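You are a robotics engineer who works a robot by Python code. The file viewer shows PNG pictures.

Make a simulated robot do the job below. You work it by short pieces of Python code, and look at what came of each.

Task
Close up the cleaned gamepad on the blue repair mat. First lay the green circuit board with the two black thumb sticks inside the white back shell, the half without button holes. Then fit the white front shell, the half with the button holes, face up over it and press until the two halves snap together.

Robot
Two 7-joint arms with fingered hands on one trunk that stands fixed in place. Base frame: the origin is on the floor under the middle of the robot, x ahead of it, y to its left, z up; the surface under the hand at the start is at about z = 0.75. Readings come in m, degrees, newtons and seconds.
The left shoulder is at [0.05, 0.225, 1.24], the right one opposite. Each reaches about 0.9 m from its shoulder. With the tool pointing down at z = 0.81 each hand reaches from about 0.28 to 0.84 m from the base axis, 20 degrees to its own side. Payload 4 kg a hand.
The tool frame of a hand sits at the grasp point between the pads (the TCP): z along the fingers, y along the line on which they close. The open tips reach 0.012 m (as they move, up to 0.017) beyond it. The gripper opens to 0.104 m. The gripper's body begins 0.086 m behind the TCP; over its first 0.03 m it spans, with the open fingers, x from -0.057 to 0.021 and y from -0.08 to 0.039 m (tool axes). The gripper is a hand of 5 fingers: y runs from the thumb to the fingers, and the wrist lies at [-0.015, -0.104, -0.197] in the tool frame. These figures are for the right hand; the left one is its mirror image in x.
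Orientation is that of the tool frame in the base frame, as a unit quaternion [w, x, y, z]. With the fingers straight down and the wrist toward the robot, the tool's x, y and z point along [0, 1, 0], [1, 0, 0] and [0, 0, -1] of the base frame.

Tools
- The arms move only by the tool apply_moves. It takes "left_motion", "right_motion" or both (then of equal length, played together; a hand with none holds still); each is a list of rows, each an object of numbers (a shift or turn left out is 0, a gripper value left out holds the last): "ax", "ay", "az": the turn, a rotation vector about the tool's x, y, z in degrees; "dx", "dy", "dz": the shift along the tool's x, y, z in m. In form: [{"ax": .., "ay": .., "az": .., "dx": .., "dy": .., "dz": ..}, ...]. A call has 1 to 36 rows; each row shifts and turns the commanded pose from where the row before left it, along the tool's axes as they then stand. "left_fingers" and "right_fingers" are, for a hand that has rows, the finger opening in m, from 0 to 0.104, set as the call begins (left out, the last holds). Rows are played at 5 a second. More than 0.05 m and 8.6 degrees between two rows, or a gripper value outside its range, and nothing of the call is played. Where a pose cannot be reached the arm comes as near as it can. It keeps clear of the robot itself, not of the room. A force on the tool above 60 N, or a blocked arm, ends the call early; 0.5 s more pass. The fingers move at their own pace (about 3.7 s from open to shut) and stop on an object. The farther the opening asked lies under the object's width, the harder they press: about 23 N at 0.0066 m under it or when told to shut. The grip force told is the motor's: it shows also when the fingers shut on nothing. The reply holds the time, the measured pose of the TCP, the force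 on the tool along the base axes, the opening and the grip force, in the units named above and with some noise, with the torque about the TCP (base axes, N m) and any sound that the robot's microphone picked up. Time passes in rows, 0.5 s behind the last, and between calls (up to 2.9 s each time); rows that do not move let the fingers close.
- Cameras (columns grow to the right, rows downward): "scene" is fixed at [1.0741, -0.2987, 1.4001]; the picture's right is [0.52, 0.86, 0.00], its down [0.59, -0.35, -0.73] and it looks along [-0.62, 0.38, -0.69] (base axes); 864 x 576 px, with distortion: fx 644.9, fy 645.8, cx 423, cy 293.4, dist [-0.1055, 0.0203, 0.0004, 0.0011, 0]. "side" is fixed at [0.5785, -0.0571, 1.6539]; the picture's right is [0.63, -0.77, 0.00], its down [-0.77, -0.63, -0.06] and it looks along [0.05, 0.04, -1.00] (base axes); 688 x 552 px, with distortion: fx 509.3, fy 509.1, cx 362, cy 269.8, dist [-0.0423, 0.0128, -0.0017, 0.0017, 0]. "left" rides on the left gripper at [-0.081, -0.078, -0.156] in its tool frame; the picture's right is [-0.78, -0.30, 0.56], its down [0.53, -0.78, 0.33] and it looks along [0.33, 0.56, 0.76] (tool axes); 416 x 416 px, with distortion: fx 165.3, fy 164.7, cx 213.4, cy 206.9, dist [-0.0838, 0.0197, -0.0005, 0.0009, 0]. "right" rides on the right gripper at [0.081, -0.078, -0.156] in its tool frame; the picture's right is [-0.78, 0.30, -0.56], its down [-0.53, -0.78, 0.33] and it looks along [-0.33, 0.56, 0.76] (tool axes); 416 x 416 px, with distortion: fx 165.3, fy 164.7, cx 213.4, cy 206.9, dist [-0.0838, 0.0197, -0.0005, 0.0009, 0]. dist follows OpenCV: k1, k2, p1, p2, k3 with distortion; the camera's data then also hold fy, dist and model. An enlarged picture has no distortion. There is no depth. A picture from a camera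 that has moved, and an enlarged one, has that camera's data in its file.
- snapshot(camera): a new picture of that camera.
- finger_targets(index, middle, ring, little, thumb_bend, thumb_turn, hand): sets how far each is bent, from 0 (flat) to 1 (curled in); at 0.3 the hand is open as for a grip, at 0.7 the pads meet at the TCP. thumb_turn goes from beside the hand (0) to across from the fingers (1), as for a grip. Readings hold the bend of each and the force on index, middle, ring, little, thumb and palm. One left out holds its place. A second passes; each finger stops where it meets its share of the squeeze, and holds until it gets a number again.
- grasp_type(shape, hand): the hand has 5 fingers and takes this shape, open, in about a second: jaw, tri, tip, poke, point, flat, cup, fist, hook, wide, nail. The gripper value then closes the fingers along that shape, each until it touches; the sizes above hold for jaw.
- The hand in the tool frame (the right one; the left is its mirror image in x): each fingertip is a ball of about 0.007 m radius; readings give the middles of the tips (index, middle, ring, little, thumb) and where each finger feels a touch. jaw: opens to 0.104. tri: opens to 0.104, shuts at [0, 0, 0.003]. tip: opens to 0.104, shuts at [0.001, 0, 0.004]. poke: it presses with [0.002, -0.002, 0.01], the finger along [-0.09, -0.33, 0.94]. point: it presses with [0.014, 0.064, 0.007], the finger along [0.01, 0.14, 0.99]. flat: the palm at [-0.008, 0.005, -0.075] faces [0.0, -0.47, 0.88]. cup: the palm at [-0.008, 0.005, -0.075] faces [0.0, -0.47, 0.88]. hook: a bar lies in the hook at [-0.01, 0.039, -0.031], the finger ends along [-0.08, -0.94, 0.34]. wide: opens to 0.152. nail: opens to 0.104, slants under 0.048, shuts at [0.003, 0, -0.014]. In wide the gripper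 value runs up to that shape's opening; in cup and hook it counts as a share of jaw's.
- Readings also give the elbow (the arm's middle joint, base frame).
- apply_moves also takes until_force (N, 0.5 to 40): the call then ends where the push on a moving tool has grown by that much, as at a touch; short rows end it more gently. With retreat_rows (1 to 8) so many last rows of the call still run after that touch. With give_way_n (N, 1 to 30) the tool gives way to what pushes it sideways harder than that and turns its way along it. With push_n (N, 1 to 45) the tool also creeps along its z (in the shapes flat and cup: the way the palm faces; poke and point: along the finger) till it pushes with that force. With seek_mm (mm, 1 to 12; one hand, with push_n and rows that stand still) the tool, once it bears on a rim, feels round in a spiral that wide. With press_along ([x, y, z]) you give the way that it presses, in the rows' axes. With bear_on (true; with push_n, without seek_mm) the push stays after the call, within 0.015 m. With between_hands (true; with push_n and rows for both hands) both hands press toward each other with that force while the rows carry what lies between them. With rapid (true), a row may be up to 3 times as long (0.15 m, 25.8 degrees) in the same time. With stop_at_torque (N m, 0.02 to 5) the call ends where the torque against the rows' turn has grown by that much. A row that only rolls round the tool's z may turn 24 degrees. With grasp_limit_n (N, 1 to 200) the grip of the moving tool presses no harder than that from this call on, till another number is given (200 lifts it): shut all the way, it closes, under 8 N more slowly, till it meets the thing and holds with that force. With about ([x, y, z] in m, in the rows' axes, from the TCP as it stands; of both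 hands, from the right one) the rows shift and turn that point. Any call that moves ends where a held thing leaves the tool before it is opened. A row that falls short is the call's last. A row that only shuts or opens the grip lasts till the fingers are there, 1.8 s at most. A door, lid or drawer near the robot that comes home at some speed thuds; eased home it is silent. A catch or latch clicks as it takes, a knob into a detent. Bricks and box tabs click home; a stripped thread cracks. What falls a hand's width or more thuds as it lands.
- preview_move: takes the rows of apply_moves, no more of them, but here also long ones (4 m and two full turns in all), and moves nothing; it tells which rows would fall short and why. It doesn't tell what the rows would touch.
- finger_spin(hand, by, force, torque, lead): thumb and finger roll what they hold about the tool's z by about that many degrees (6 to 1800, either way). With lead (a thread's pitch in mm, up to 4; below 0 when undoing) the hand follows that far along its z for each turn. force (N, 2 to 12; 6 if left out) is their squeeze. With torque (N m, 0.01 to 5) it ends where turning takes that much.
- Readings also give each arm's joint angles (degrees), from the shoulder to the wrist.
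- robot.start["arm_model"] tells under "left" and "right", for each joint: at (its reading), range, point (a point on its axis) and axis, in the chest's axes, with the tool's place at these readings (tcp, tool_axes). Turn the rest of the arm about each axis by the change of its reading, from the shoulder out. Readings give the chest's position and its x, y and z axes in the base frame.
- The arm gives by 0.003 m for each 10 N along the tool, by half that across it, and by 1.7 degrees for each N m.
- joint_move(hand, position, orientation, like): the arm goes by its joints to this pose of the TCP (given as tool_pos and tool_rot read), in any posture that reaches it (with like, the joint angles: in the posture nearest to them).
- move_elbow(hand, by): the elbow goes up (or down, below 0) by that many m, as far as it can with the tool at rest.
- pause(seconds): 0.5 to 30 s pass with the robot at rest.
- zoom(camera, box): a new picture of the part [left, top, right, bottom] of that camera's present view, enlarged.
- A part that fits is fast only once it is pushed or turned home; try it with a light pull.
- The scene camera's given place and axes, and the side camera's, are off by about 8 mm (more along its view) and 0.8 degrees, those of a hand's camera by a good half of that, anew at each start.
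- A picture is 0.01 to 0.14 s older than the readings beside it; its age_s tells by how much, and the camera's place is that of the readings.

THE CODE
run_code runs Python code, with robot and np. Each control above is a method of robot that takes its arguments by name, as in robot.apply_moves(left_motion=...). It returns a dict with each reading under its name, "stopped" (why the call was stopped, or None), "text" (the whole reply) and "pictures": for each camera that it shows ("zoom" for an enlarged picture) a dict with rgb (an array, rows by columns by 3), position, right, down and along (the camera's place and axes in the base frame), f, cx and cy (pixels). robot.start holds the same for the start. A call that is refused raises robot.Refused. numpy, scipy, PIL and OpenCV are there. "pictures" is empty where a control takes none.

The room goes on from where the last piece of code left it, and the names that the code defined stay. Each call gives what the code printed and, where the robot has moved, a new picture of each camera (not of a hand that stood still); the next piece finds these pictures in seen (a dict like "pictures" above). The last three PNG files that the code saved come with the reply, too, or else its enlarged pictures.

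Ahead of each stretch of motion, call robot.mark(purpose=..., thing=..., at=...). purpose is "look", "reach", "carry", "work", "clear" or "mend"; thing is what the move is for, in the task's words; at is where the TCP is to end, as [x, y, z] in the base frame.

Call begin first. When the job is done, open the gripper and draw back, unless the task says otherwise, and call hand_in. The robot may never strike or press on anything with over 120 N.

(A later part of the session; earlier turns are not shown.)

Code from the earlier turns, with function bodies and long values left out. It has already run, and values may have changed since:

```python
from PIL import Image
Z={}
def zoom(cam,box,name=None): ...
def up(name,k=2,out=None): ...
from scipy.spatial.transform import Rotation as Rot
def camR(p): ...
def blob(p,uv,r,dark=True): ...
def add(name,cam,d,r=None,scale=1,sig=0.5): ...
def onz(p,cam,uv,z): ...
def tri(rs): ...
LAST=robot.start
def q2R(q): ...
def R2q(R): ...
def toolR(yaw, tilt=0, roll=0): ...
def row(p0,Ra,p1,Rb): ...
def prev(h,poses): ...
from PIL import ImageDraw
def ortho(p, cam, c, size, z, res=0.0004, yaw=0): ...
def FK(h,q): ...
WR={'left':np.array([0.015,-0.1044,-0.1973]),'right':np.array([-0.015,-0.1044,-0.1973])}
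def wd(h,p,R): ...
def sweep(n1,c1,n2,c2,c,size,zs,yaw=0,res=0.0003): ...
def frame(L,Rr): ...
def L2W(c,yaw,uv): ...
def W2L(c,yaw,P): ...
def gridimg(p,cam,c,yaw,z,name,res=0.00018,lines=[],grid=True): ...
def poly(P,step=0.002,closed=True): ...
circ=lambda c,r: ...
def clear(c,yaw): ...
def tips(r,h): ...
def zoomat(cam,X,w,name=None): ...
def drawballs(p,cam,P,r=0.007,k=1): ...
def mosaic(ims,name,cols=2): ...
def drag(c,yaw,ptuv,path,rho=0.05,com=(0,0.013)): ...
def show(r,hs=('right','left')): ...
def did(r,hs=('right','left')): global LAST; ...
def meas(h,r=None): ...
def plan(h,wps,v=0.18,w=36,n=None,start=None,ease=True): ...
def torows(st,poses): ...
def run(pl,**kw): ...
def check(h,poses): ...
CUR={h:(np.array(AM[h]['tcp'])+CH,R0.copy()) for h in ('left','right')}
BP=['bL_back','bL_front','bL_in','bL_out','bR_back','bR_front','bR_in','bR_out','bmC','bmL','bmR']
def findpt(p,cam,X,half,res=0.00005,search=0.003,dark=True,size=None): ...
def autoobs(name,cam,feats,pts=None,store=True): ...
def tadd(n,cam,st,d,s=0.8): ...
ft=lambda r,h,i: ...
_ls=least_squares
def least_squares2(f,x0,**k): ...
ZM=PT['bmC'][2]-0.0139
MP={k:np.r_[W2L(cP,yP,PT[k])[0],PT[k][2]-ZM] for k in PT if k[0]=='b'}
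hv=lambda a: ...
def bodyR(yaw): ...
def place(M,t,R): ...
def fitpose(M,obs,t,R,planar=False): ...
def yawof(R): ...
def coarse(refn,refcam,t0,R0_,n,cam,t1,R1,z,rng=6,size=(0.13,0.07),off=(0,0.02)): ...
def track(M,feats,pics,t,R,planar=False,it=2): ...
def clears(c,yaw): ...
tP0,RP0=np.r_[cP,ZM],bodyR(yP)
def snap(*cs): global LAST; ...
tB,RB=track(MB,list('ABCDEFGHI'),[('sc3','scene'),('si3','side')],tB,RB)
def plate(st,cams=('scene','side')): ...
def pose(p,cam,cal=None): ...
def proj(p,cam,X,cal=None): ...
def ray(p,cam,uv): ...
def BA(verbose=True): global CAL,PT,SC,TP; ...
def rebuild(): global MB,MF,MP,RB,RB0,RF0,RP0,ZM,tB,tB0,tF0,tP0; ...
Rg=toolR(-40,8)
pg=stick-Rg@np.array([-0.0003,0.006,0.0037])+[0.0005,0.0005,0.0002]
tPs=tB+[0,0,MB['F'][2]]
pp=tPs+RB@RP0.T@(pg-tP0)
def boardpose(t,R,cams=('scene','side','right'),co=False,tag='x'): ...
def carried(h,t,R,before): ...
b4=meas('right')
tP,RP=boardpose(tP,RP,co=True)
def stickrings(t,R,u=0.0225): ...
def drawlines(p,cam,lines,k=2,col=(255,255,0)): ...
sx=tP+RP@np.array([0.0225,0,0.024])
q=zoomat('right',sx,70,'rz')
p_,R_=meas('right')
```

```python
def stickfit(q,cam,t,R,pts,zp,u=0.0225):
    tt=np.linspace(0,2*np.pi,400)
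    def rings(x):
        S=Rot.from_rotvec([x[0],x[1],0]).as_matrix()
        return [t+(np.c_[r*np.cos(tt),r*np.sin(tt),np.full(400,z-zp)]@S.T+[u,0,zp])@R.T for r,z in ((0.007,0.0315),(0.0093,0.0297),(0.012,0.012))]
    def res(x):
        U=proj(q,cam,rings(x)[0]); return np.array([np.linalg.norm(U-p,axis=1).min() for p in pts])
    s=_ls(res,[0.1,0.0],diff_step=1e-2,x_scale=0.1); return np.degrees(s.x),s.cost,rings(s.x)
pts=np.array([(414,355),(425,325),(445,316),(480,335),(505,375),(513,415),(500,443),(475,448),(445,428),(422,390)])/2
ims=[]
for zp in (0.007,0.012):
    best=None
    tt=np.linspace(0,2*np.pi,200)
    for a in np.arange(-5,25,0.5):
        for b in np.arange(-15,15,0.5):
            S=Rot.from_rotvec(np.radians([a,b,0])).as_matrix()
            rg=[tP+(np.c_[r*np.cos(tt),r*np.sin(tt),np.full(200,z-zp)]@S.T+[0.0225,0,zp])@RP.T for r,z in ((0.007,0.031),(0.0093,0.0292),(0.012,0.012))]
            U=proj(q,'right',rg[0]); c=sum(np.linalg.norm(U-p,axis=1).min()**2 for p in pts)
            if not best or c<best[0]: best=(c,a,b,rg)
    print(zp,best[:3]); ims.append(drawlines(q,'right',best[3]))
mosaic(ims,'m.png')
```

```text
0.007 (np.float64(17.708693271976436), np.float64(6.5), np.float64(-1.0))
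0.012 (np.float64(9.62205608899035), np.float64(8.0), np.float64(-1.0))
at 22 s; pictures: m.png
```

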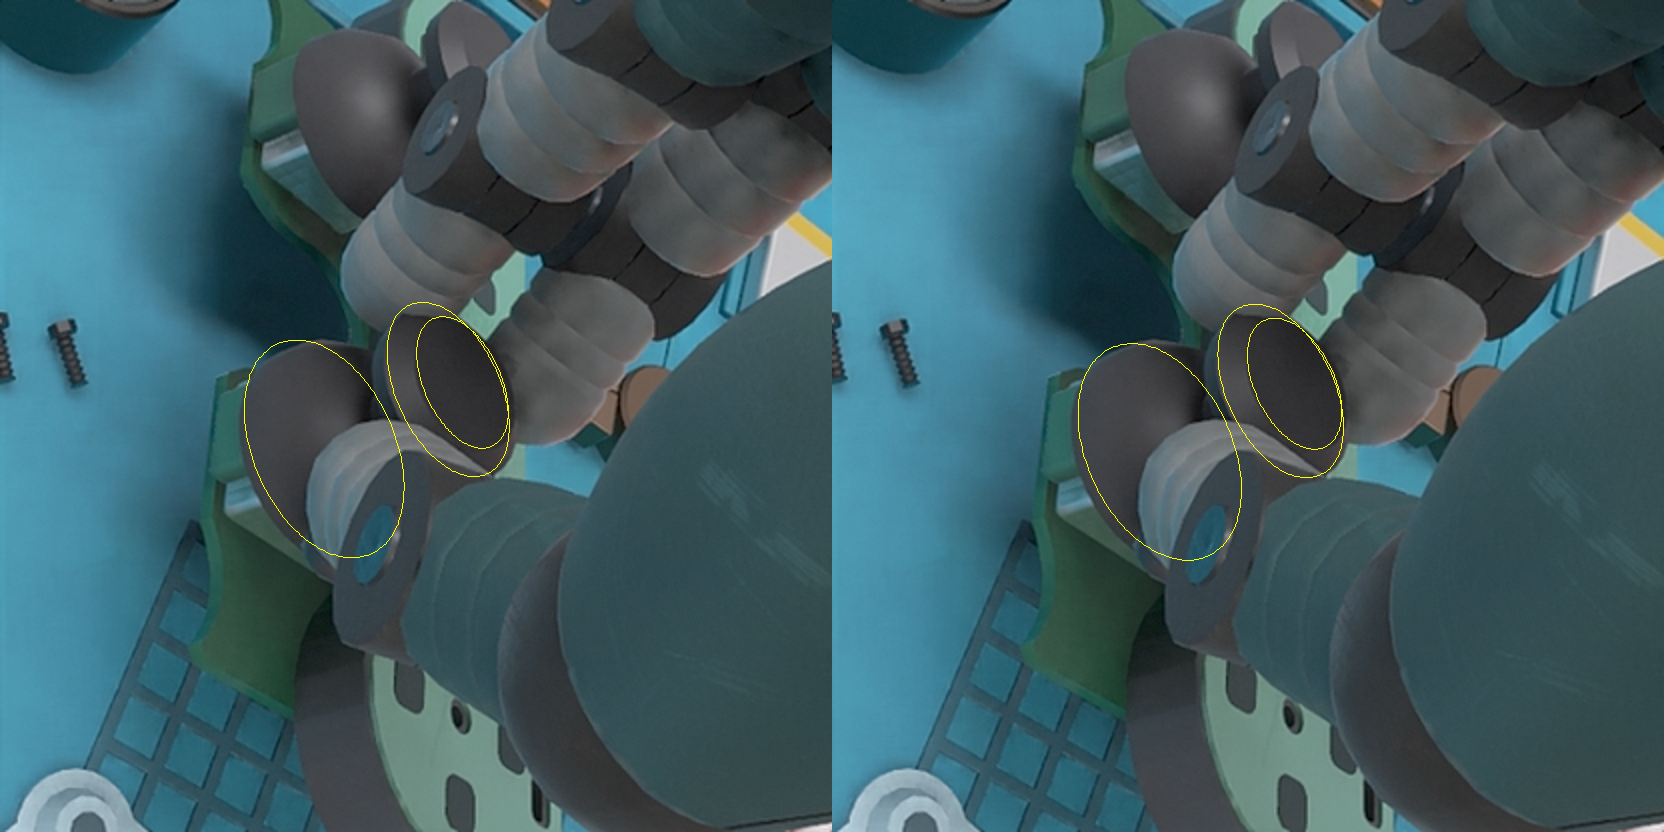

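```python
robot.mark(purpose='mend',thing='green circuit board',at=[float(x) for x in pg])
r=run({'right':plan('right',[(pg+[-0.0005,-0.0005,-0.0003],Rg)],v=0.035)})
tP,RP=boardpose(np.array([0.686,-0.1035,ZM]),bodyR(-119),co=True,tag='a')
r=run({'right':[CUR['right']]*2},right_fingers=0.032)
tP,RP=boardpose(tP,RP,co=False,tag='b')
```

```text
t 23.1 stopped None
right pos [ 0.6583 -0.0893  0.7858] err mm [ 0.6 -0.   0.4] rot err [ 0.  -0.2 -0.2] wd 0.6054
  F [-0.8, 0.4, 0.2] T [0.01, -0.02, -0.01] w 0.0112 gf 5.2 ff [2.9, 2.4, 0.0, 0.0, 5.5, 0.0] bend [0.59, 0.61, 0.95, 0.96, 0.66, 1.0] q [37.3, -1.7, -40.0, 61.4, -22.0, -81.4, 78.1]
  tips [[0.0071, 0.0191, 0.0055], [-0.0114, 0.0167, 0.0059], [-0.0261, -0.0071, -0.0544], [-0.0361, -0.0072, -0.0628], [0.0029, -0.0055, 0.0028]]
  * right_touch : [[0.0052, 0.0143, 0.0041], [-0.0082, 0.013, 0.0045], None, None, [0.0007, -0.001, 0.0026]]
  * right joints allow a turn about the tool's z of : [40.0, -140.0]
coarse 0.53
fit n 11 rms 0.89 t [ 0.6866 -0.1031  0.7558] yaw -118.84 pitch(front up) -0.31 roll(right down) -0.23
fit n 11 rms 0.89 t [ 0.6866 -0.1031  0.7558] yaw -118.84 pitch(front up) -0.31 roll(right down) -0.24
{'scene_Pa': ['bL_back', 'bL_front', 'bL_in', 'bL_out', 'bmL'], 'side_Pa': ['bL_back', 'bL_front', 'bL_in', 'bL_out'], 'right_Pa': ['bL_out', 'bR_out']}
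t 24.0 stopped None
right pos [ 0.6582 -0.0894  0.7857] err mm [ 0.5 -0.1  0.3] rot err [ 0.  -0.2 -0.2] wd 0.6053
  F [-0.8, 0.0, 0.6] T [0.01, 0.06, -0.02] w 0.0215 gf 0.1 ff [0.1, 0.0, 0.0, 0.0, 0.0, 0.0] bend [0.56, 0.58, 0.95, 0.96, 0.63, 1.0] q [37.3, -1.6, -40.0, 61.5, -22.0, -81.3, 78.1]
  tips [[0.0065, 0.0243, 0.0052], [-0.0117, 0.0222, 0.0054], [-0.0261, -0.0071, -0.0544], [-0.0361, -0.0072, -0.0628], [0.0024, -0.0141, 0.0024]]
  * left_mean force : [-0.12, -0.14, 0.13]
  * right_mean force : [-0.3, -0.22, 0.39]
  * right joints allow a turn about the tool's z of : [40.0, -140.0]
fit n 11 rms 0.66 t [ 0.6861 -0.1034  0.7556] yaw -118.34 pitch(front up) -0.13 roll(right down) -0.02
fit n 11 rms 0.66 t [ 0.6861 -0.1034  0.7556] yaw -118.34 pitch(front up) -0.13 roll(right down) -0.02
{'scene_Pb': ['bL_back', 'bL_front', 'bL_in', 'bL_out', 'bmC', 'bmL'], 'side_Pb': ['bL_back', 'bL_front', 'bL_in', 'bL_out'], 'right_Pb': ['bmR']}
at 24 s; pictures: scene, right, side, m.png
```

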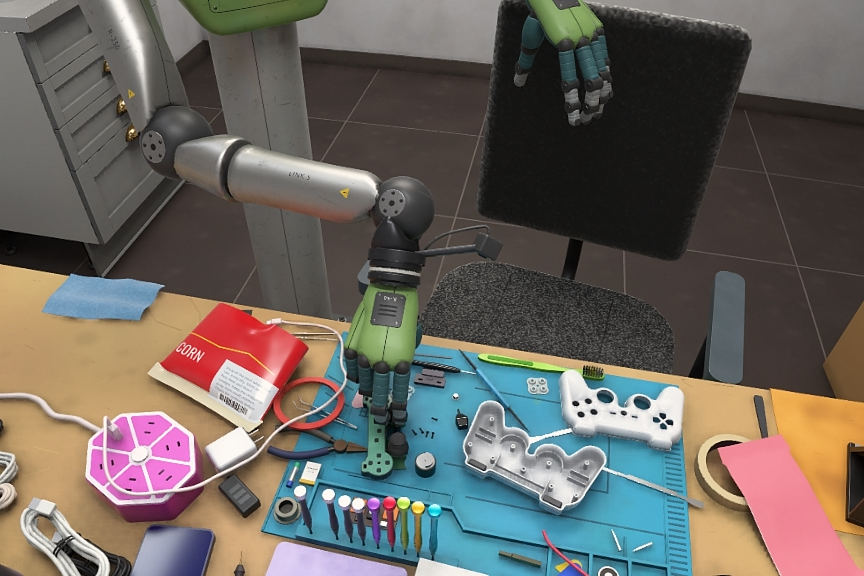

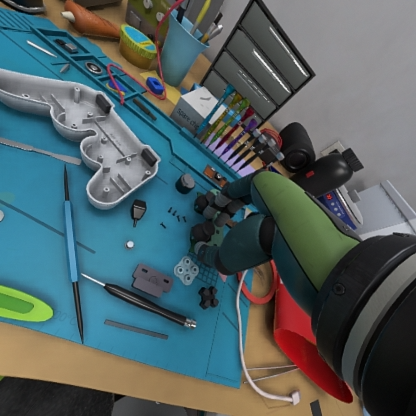

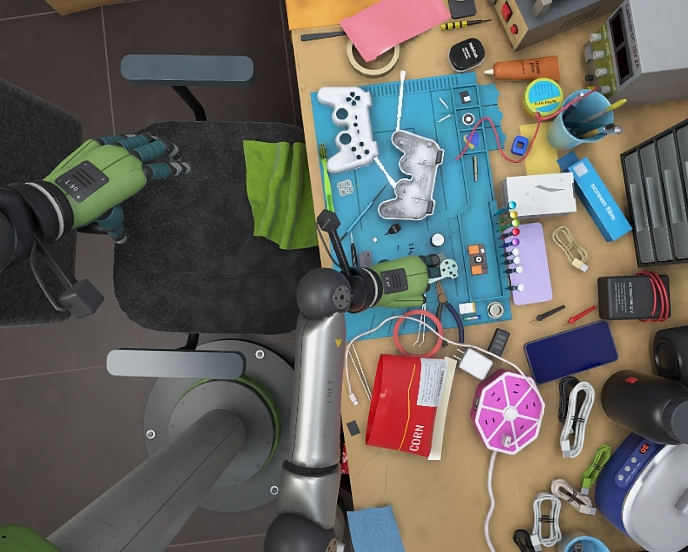

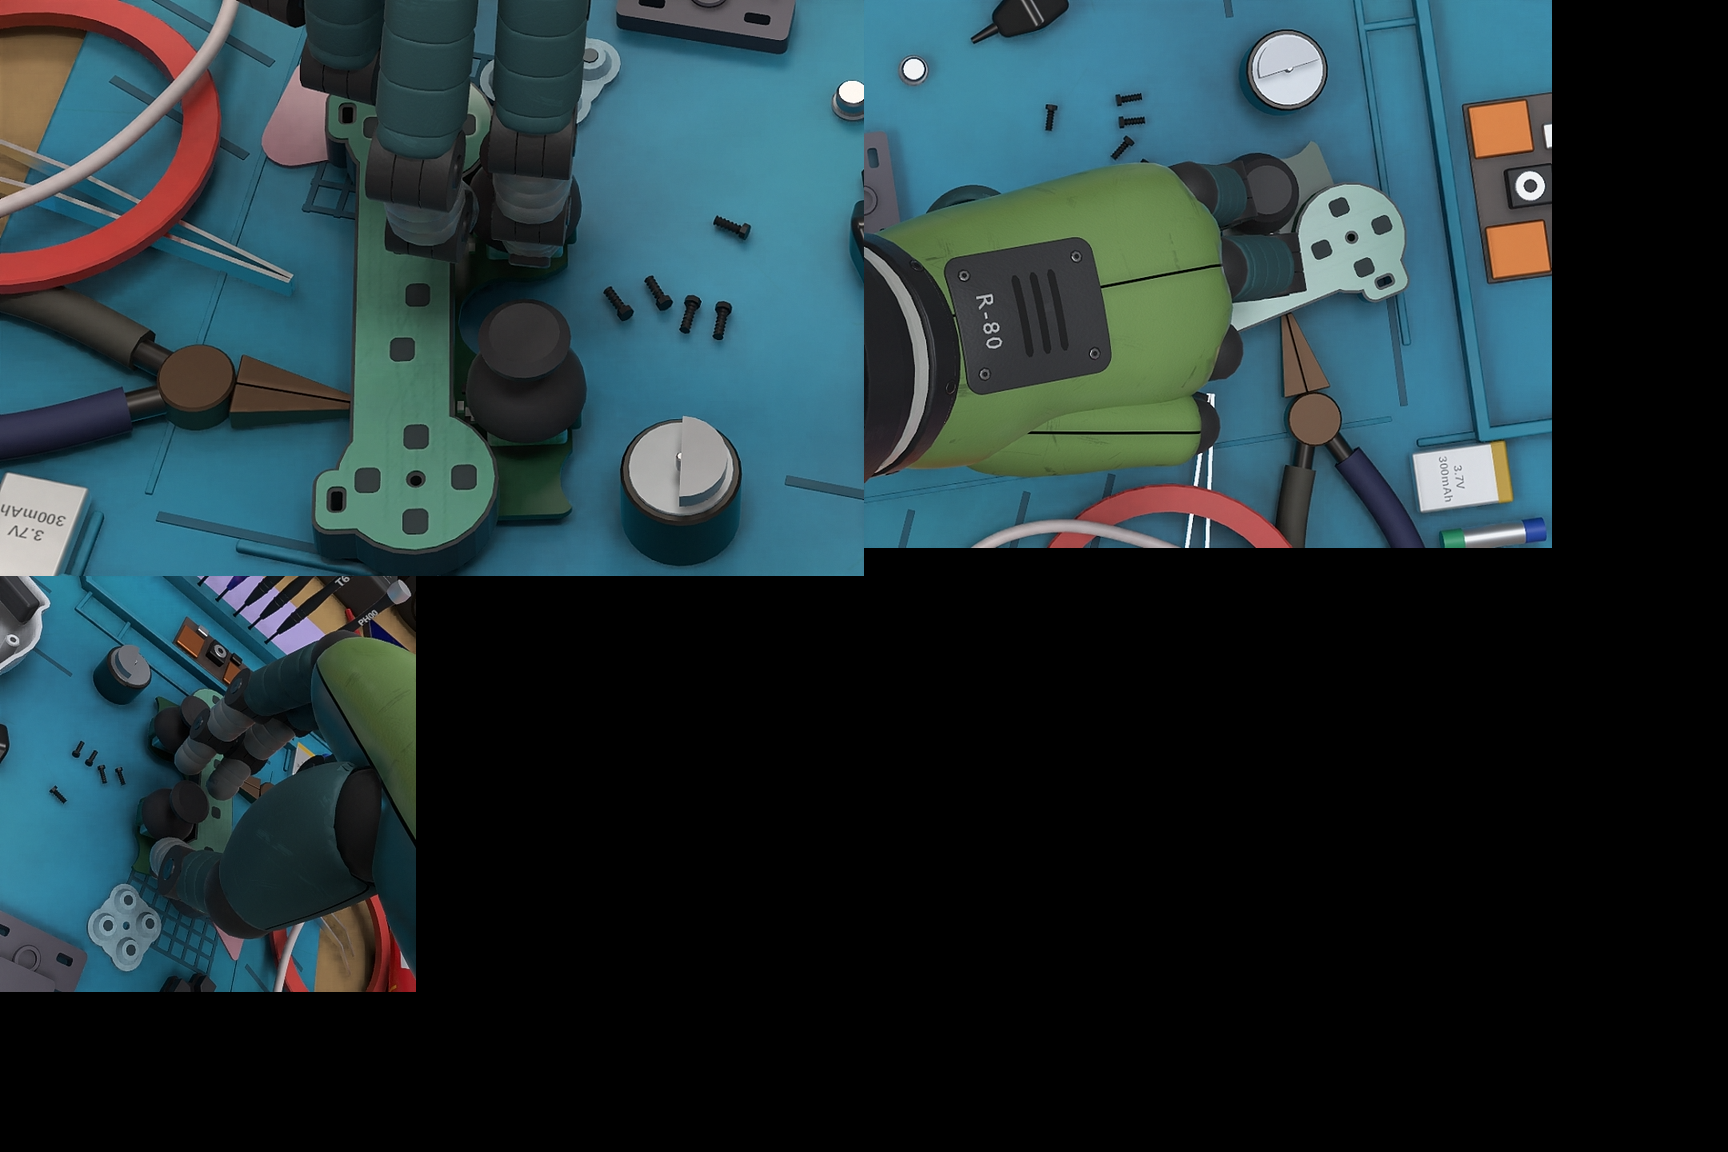

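```python
tP,RP=track(MP,BP,[('scene_Pb','scene'),('side_Pb','side')],np.r_[tP[:2],ZM],bodyR(yawof(RP)),planar=True)
Rg=toolR(-55,4)
stick=tP+RP@np.array([0.0225+0.001,-0.0005,0.0228])
pg=stick-Rg@np.array([-0.0003,0.0015,0.0040]); print(pg,CUR['right'][0])
robot.mark(purpose='mend',thing='green circuit board',at=[float(x) for x in pg])
mid=(np.r_[pg[:2],CUR['right'][0][2]-0.0005],toolR(-50,5))
r=run({'right':plan('right',[mid,(pg,Rg)],v=0.02,w=25)})
print((tips(r,'right')[[0,1,4]]-tP)@RP)
r=run({'right':[CUR['right']]*2},right_fingers=0.0,grasp_limit_n=12)
print((tips(r,'right')[[0,1,4]]-tP)@RP)
```

```text
fit n 10 rms 0.08 t [ 0.686  -0.1034  0.7555] yaw -118.25 pitch(front up) 0.00 roll(right down) 0.00
fit n 10 rms 0.08 t [ 0.686  -0.1034  0.7555] yaw -118.25 pitch(front up) 0.00 roll(right down) 0.00
{'scene_Pb': ['bL_back', 'bL_front', 'bL_in', 'bL_out', 'bmC', 'bmL'], 'side_Pb': ['bL_back', 'bL_front', 'bL_in', 'bL_out']}
[ 0.6648 -0.0903  0.7822] [ 0.6577 -0.0893  0.7854]
t 25.8 stopped None
right pos [ 0.665  -0.0905  0.781 ] err mm [ 0.2 -0.2 -1.2] rot err [ 0.09  0.21 -0.06] wd 0.6395
  F [-0.8, 0.9, -0.8] T [0.02, -0.01, 0.02] w 0.0319 gf 0.0 ff [0.0, 0.0, 0.0, 0.0, 0.1, 0.0] bend [0.57, 0.58, 0.95, 0.96, 0.58, 1.0] q [47.4, -3.4, -48.7, 47.5, -9.0, -87.8, 94.0]
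  tips [[0.008, 0.0236, 0.0036], [-0.0098, 0.0232, 0.0039], [-0.0261, -0.0071, -0.0544], [-0.0361, -0.0072, -0.0628], [-0.0004, -0.0237, 0.0025]]
  * right joints allow a turn about the tool's z of : [20.0, -150.0]
[[-0.0002  0.0021  0.0235]
 [ 0.0082  0.0179  0.0232]
 [ 0.0458 -0.0117  0.0214]]
t 27.7 stopped None
right pos [ 0.6651 -0.0908  0.781 ] err mm [ 0.3 -0.5 -1.2] rot err [-0.06 -0.08 -0.05] wd 0.6391
  F [0.2, 0.4, 0.6] T [0.0, 0.0, -0.01] w 0.0099 gf 11.8 ff [4.3, 5.2, 0.1, 0.0, 9.1, 0.0] bend [0.69, 0.67, 1.0, 1.0, 0.66, 1.0] q [47.3, -3.3, -48.8, 47.7, -9.2, -87.8, 94.1]
  tips [[0.009, 0.009, 0.0043], [-0.009, 0.0112, 0.0039], [-0.0252, -0.0075, -0.0621], [-0.0355, -0.0078, -0.0665], [0.0013, -0.0109, 0.0017]]
  * left_mean force : [0.13, -0.02, -0.01]
  * right_mean force : [0.19, -0.07, 0.01]
  * right_touch : [[0.0067, 0.0071, 0.0004], [-0.0066, 0.0078, 0.003], None, None, [0.0004, -0.0068, 0.0001]]
  * right joints allow a turn about the tool's z of : [20.0, -150.0]
[[ 0.0121 -0.0051  0.0219]
 [ 0.0183  0.012   0.0224]
 [ 0.0334 -0.0072  0.023 ]]
at 28 s; pictures: scene, right, side
```

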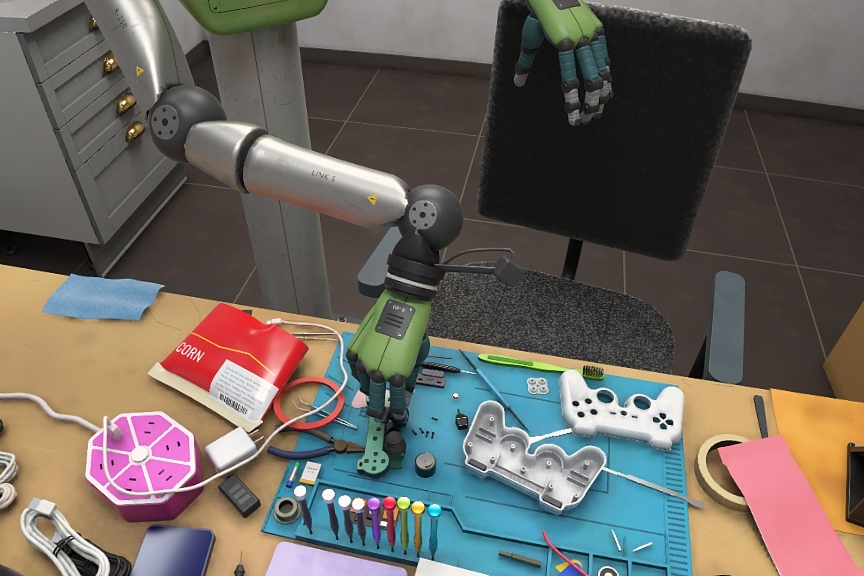

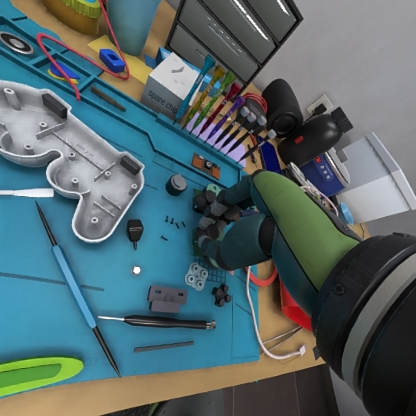

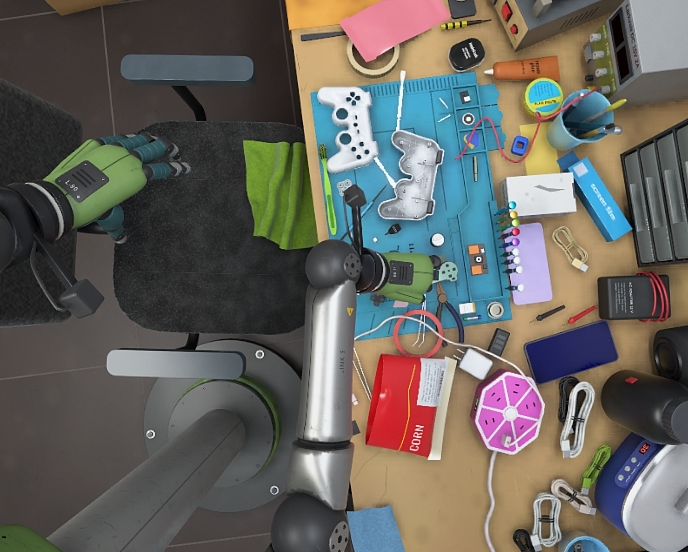

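```python
tP,RP=boardpose(tP,RP,cams=('scene','side'),tag='c')
q=zoomat('right',tP+RP@np.array([0.0225,0,0.024]),70,'rz')
mosaic([drawlines(q,'right',[]),drawlines(q,'right',stickrings(tP,RP)+stickrings(tP,RP,-0.0225))],'m.png')
```

```text
fit n 5 rms 0.04 t [ 0.6865 -0.1033  0.7581] yaw -123.63 pitch(front up) -4.43 roll(right down) -0.27
fit n 10 rms 0.05 t [ 0.6866 -0.1032  0.7583] yaw -123.64 pitch(front up) -4.96 roll(right down) -0.31
{'scene_Pc': ['bL_back', 'bL_front', 'bL_in', 'bL_out', 'bmC', 'bmL'], 'side_Pc': ['bL_back', 'bL_front', 'bL_in', 'bL_out']}
at 28 s; pictures: m.png
```

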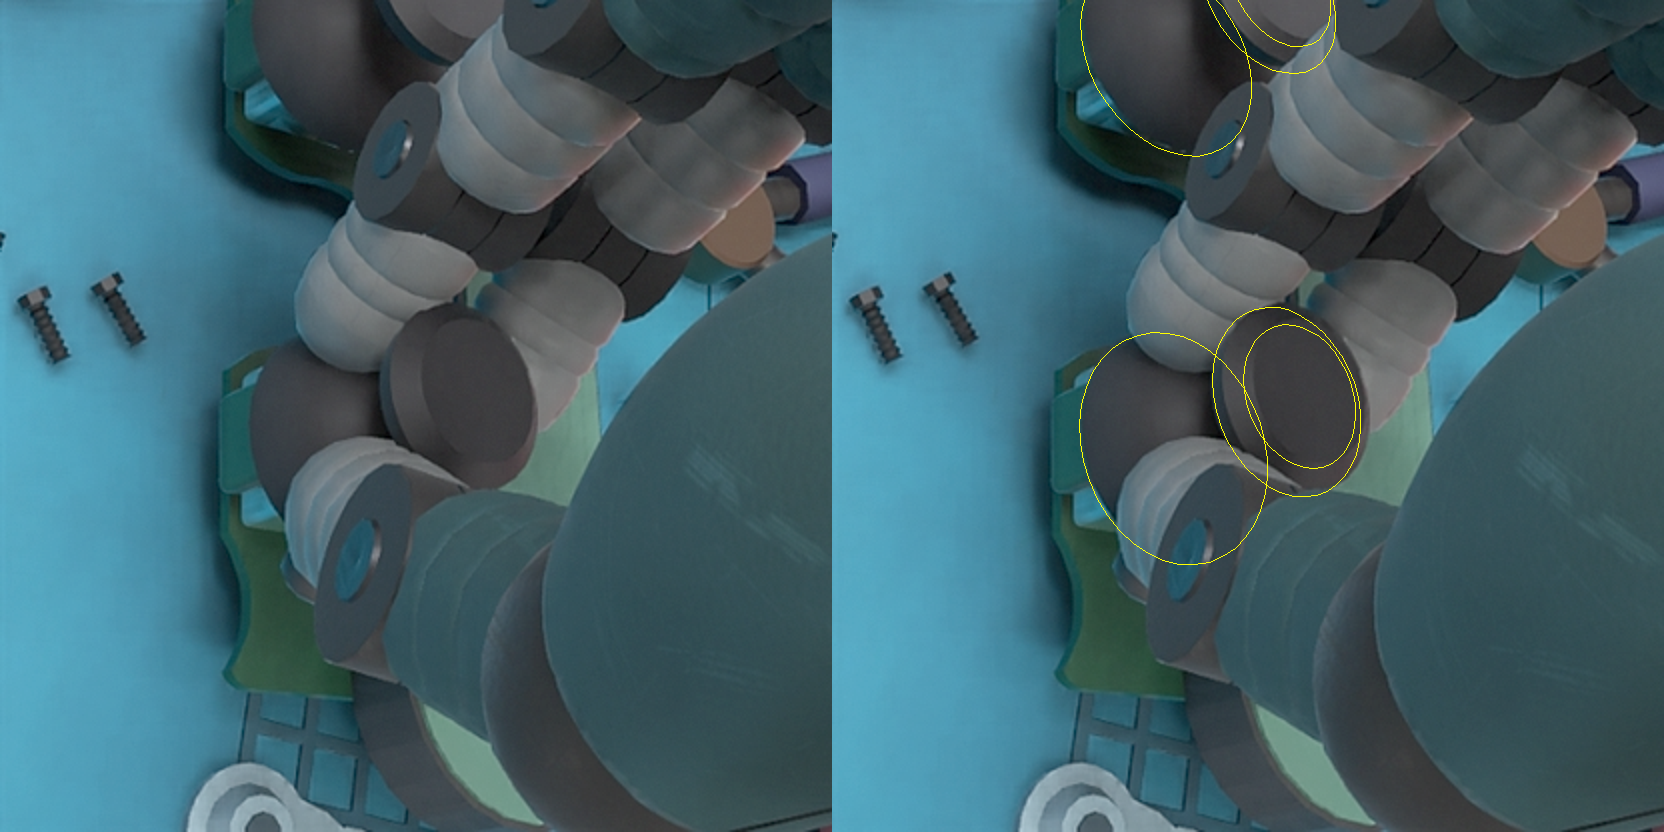

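```python
def about(pose_,pt,D,shift=(0,0,0)): return (pt+D@(pose_[0]-pt)+np.array(shift),D@pose_[1])
piv=tP+RP@np.array([0.0225,0,0.012])
D=Rot.from_rotvec(np.cross(hv(-70),[0,0,1])*np.radians(16)).as_matrix()
robot.mark(purpose='carry',thing='green circuit board',at=[0.762,0.003,0.79])
r=run({'right':plan('right',[about(CUR['right'],piv,D,(0,0,0.022))],v=0.03,w=20)})
tP,RP=boardpose(tP+[0,0,0.022],RP,cams=('scene','side'),co=True,tag='d')
CORN=np.array([[-0.053,0.042,0],[0.053,0.042,0],[-0.058,0.022,0],[0.058,0.022,0],[-0.045,-0.009,0],[0.045,-0.009,0]])
print('corner heights',(tP+CORN@RP.T)[:,2]-ZM)
q=zoomat('right',tP+RP@np.array([0.0225,0,0.024]),70,'rz')
mosaic([drawlines(q,'right',[]),drawlines(q,'right',stickrings(tP,RP)+stickrings(tP,RP,-0.0225))],'m2.png')
```

```text
t 29.4 stopped None
right pos [ 0.6638 -0.0887  0.8031] err mm [ 0.1 -1.4 -0. ] rot err [ 0.18 -0.23  0.12] wd 0.6483
  F [-1.0, 0.2, 0.5] T [0.01, 0.0, 0.01] w 0.0098 gf 11.9 ff [4.4, 6.4, 0.0, 0.0, 9.5, 0.0] bend [0.69, 0.67, 1.0, 1.0, 0.66, 1.0] q [54.2, -5.2, -71.7, 42.2, -3.5, -94.3, 104.1]
  tips [[0.009, 0.009, 0.0043], [-0.009, 0.0112, 0.0039], [-0.0257, -0.0057, -0.0652], [-0.0371, -0.0051, -0.0703], [0.0013, -0.0109, 0.0017]]
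  * right_touch : [[0.0059, 0.0063, 0.0], [-0.0061, 0.0081, 0.0021], None, None, [0.0006, -0.0075, 0.0001]]
  * right joints allow a turn about the tool's z of : [10.0, -160.0]
coarse 0.19
fit n 6 rms 11.04 t [ 0.6857 -0.1034  0.7829] yaw -120.37 pitch(front up) -7.14 roll(right down) 10.50
fit n 12 rms 0.05 t [ 0.6891 -0.1041  0.7852] yaw -120.98 pitch(front up) -7.76 roll(right down) 12.44
{'scene_Pd': ['bL_back', 'bL_front', 'bL_in', 'bL_out', 'bmC', 'bmL', 'bmR'], 'side_Pd': ['bL_back', 'bL_front', 'bL_in', 'bL_out', 'bmR']}
corner heights [0.0354 0.0128 0.0391 0.0144 0.0406 0.0213]
at 29 s; pictures: scene, right, side, m.png, m2.png
```

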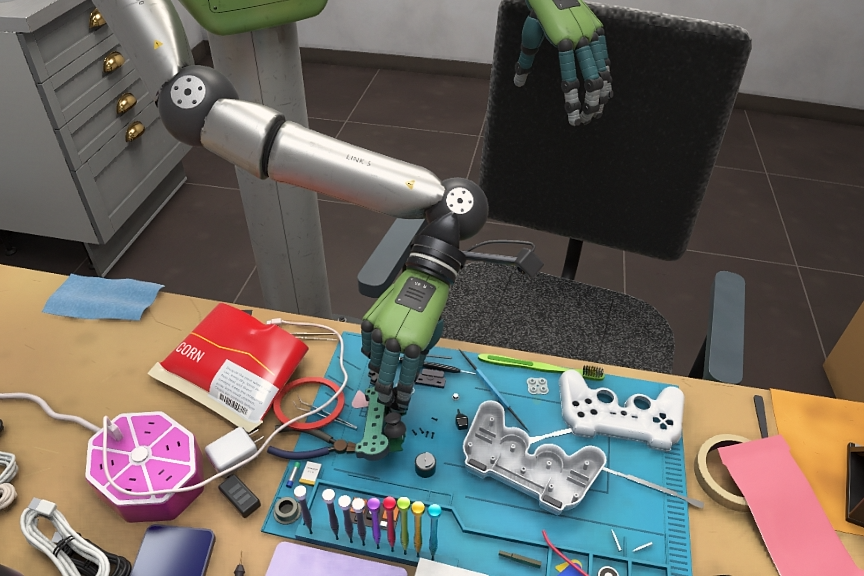

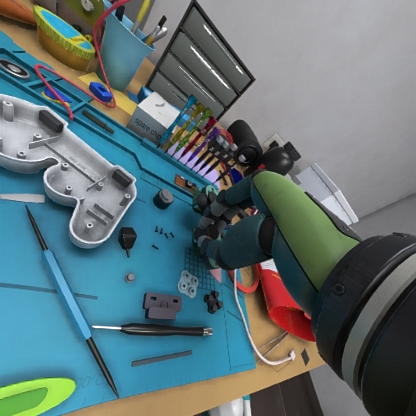

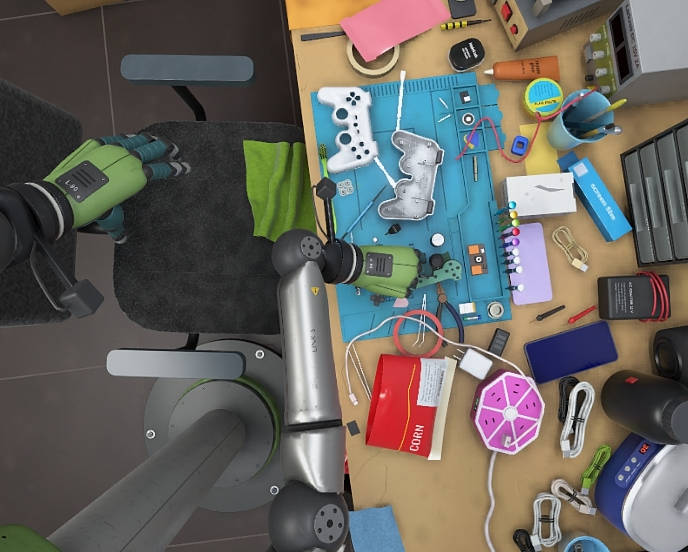

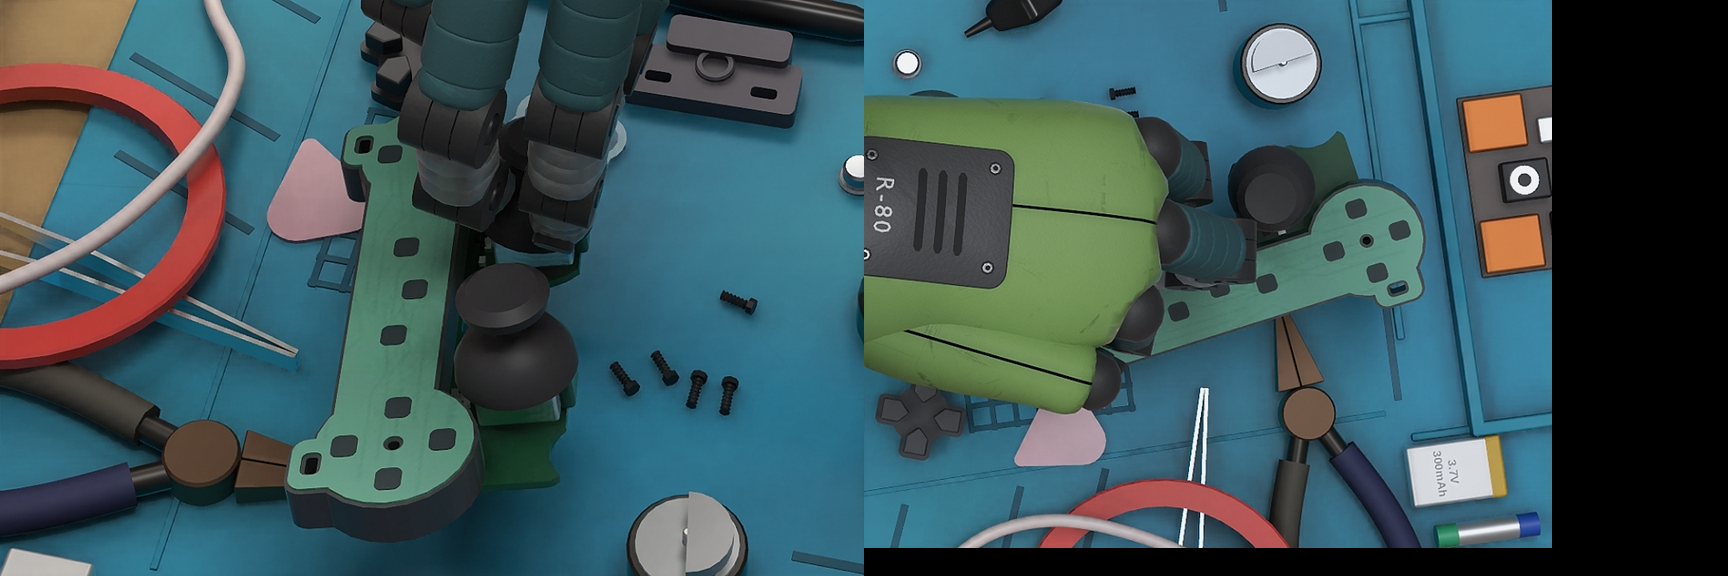

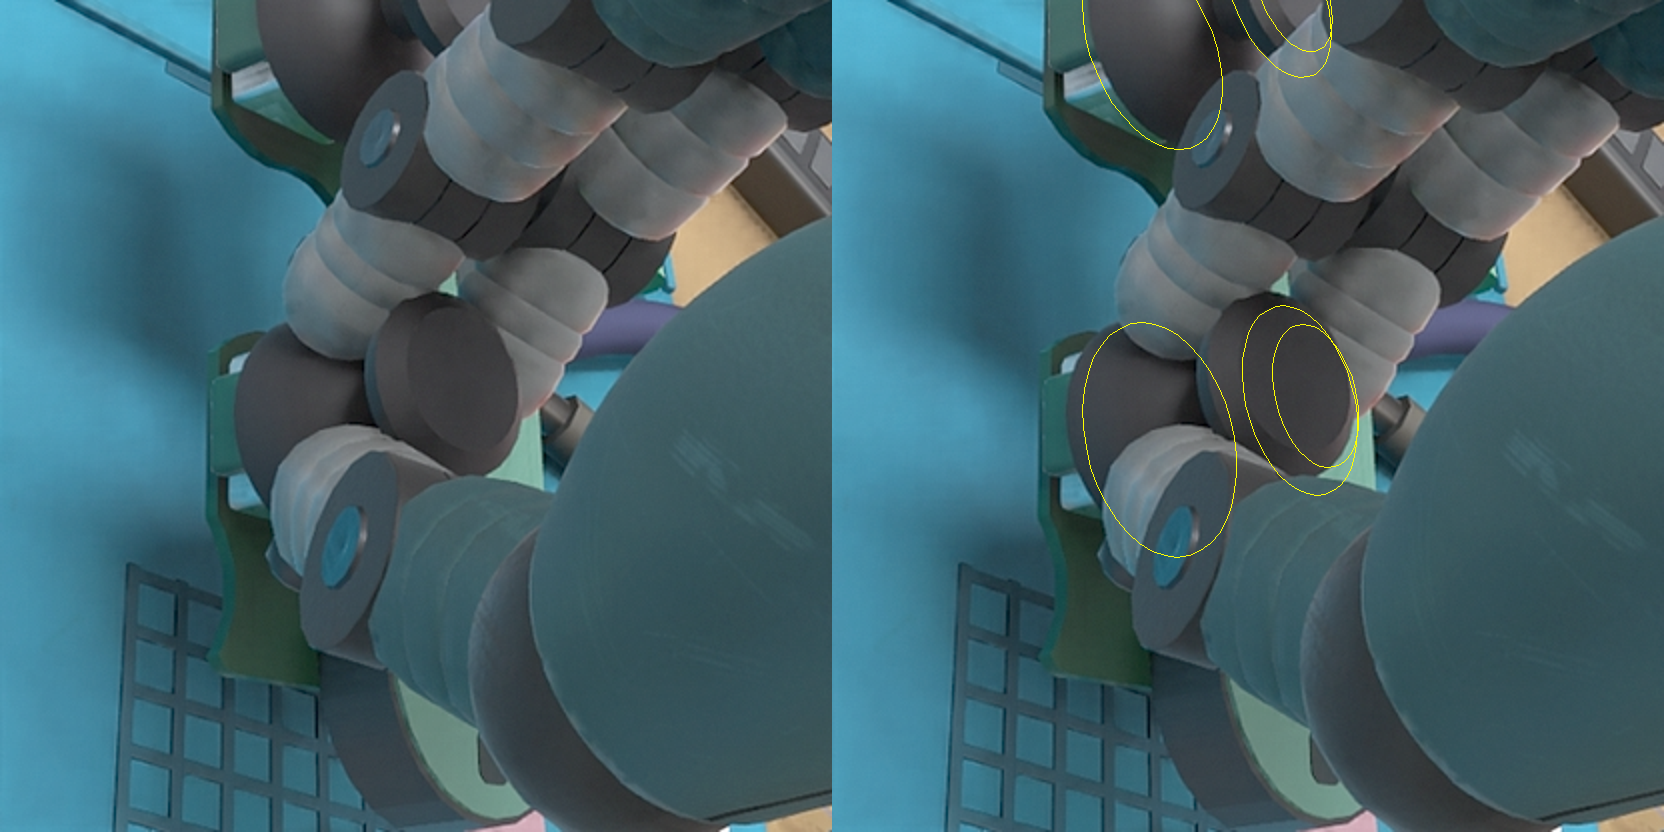

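```python
def rel(h,t,R):
    p,Rh=meas(h); return R.T@(p-t),R.T@Rh   # hand in body frame
hp,hR=rel('right',tP,RP)
print(hp,hR, 'wrist in board',hp+hR@WR['right'])
def bodyRt(yaw,pitch=0,roll=0): return Rot.from_euler('ZXY',[yaw-90,pitch,roll],degrees=True).as_matrix()
yB=yawof(RB); pv=np.array([0.0225,0,0.012]); PIV=tPs+RB@pv
for pitch in (0,-8,-15,-22,-30):
    o=[]
    for roll in (0,3,6,9,12):
        R=bodyRt(yB,pitch,roll); t=PIV-R@pv; o.append(wd('right',t+R@hp,R@hR))
    print(pitch,np.array(o))
```

```text
[ 0.0251 -0.0026  0.0236] [[-0.3628 -0.9288 -0.0758]
 [-0.891   0.3219  0.32  ]
 [-0.2728  0.1836 -0.9444]] wrist in board [ 0.1425 -0.086   0.1949]
0 [0.6833 0.6775 0.6724 0.6679 0.6642]
-8 [0.6822 0.6761 0.6707 0.666  0.662 ]
-15 [0.6835 0.6772 0.6715 0.6664 0.6621]
-22 [0.6869 0.6803 0.6743 0.6689 0.6641]
-30 [0.6934 0.6863 0.6799 0.674  0.6687]
at 29 s; pictures: none, as the robot has not moved
```

```python
def handfor(pivw,yaw,pitch,roll):
    R=bodyRt(yaw,pitch,roll); t=pivw-R@pv; return t+R@hp,R@hR
pw=tP+RP@pv
w1=handfor(pw+[0.012,0.012,0.022],-110,-4,9)
w2=handfor(PIV+[-0.02,-0.018,0.036],yB-8,0,5)
w3=handfor(PIV+[0,0,0.02],yB,1,4)
pl=plan('right',[w1,w2,w3],v=0.09,w=28); check('right',pl)
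robot.mark(purpose='carry',thing='green circuit board',at=[float(x) for x in handfor(PIV,yB,0,4)[0]])
b4=meas('right'); r=run({'right':pl})
tP,RP=carried('right',tP,RP,b4)
tP,RP=boardpose(tP,RP,cams=('scene','side','left'),tag='e')
def relB(t,R,pts=((0.0225,0,0),(-0.0225,0,0),(0.036,0.026,0),(-0.036,0.026,0))):
    for q in pts: print(q,'-> in shell mm',(RB.T@(t+R@np.array(q)-tB)*1e3).round(1))
relB(tP,RP)
```

```text
14 rows, max wd 0.6677 every row is in reach
right fingertips at the last pose, as now bent (base frame): [[0.775, 0.011, 0.806], [0.779, -0.006, 0.811], [0.745, -0.008, 0.876], [0.745, -0.018, 0.883], [0.756, 0.001, 0.805]]
t 32.8 stopped None
right pos [0.7663 0.0032 0.81  ] err mm [0.3 0.3 0.9] rot err [ 0.1  -0.33  0.03] wd 0.6672
  F [0.2, 0.5, 0.2] T [0.03, 0.05, -0.02] w 0.0098 gf 12.2 ff [4.4, 6.7, 0.0, 0.0, 9.8, 0.0] bend [0.69, 0.67, 1.0, 1.0, 0.66, 1.0] q [63.5, -6.4, -86.8, 30.5, 13.3, -42.8, 60.7]
  tips [[0.009, 0.009, 0.0043], [-0.009, 0.0112, 0.0039], [-0.0254, -0.005, -0.0655], [-0.0371, -0.005, -0.0713], [0.0013, -0.0109, 0.0017]]
  * right_touch : [[0.0063, 0.0073, 0.0001], [-0.0052, 0.0077, 0.003], None, None, [0.0014, -0.0066, 0.0002]]
  * right joints allow a turn about the tool's z of : [10.0, -30.0]
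fit n 18 rms 0.18 t [0.7919 0.0119 0.7886] yaw -60.29 pitch(front up) 0.24 roll(right down) 3.97
fit n 18 rms 0.19 t [0.7919 0.0119 0.7886] yaw -60.29 pitch(front up) 0.25 roll(right down) 3.97
{'scene_Pe': ['bL_back', 'bL_front', 'bL_in', 'bL_out', 'bR_back', 'bR_front', 'bR_in', 'bR_out', 'bmC', 'bmL', 'bmR'], 'side_Pe': ['bL_back', 'bL_front', 'bL_in', 'bL_out', 'bR_front', 'bR_out', 'bmL'], 'left_Pe': []}
(0.0225, 0, 0) -> in shell mm [21.4  2.2 31.5]
(-0.0225, 0, 0) -> in shell mm [-23.5   1.6  34.6]
(0.036, 0.026, 0) -> in shell mm [34.5 28.3 30.7]
(-0.036, 0.026, 0) -> in shell mm [-37.3  27.4  35.7]
at 33 s; pictures: scene, right, side, m.png
```

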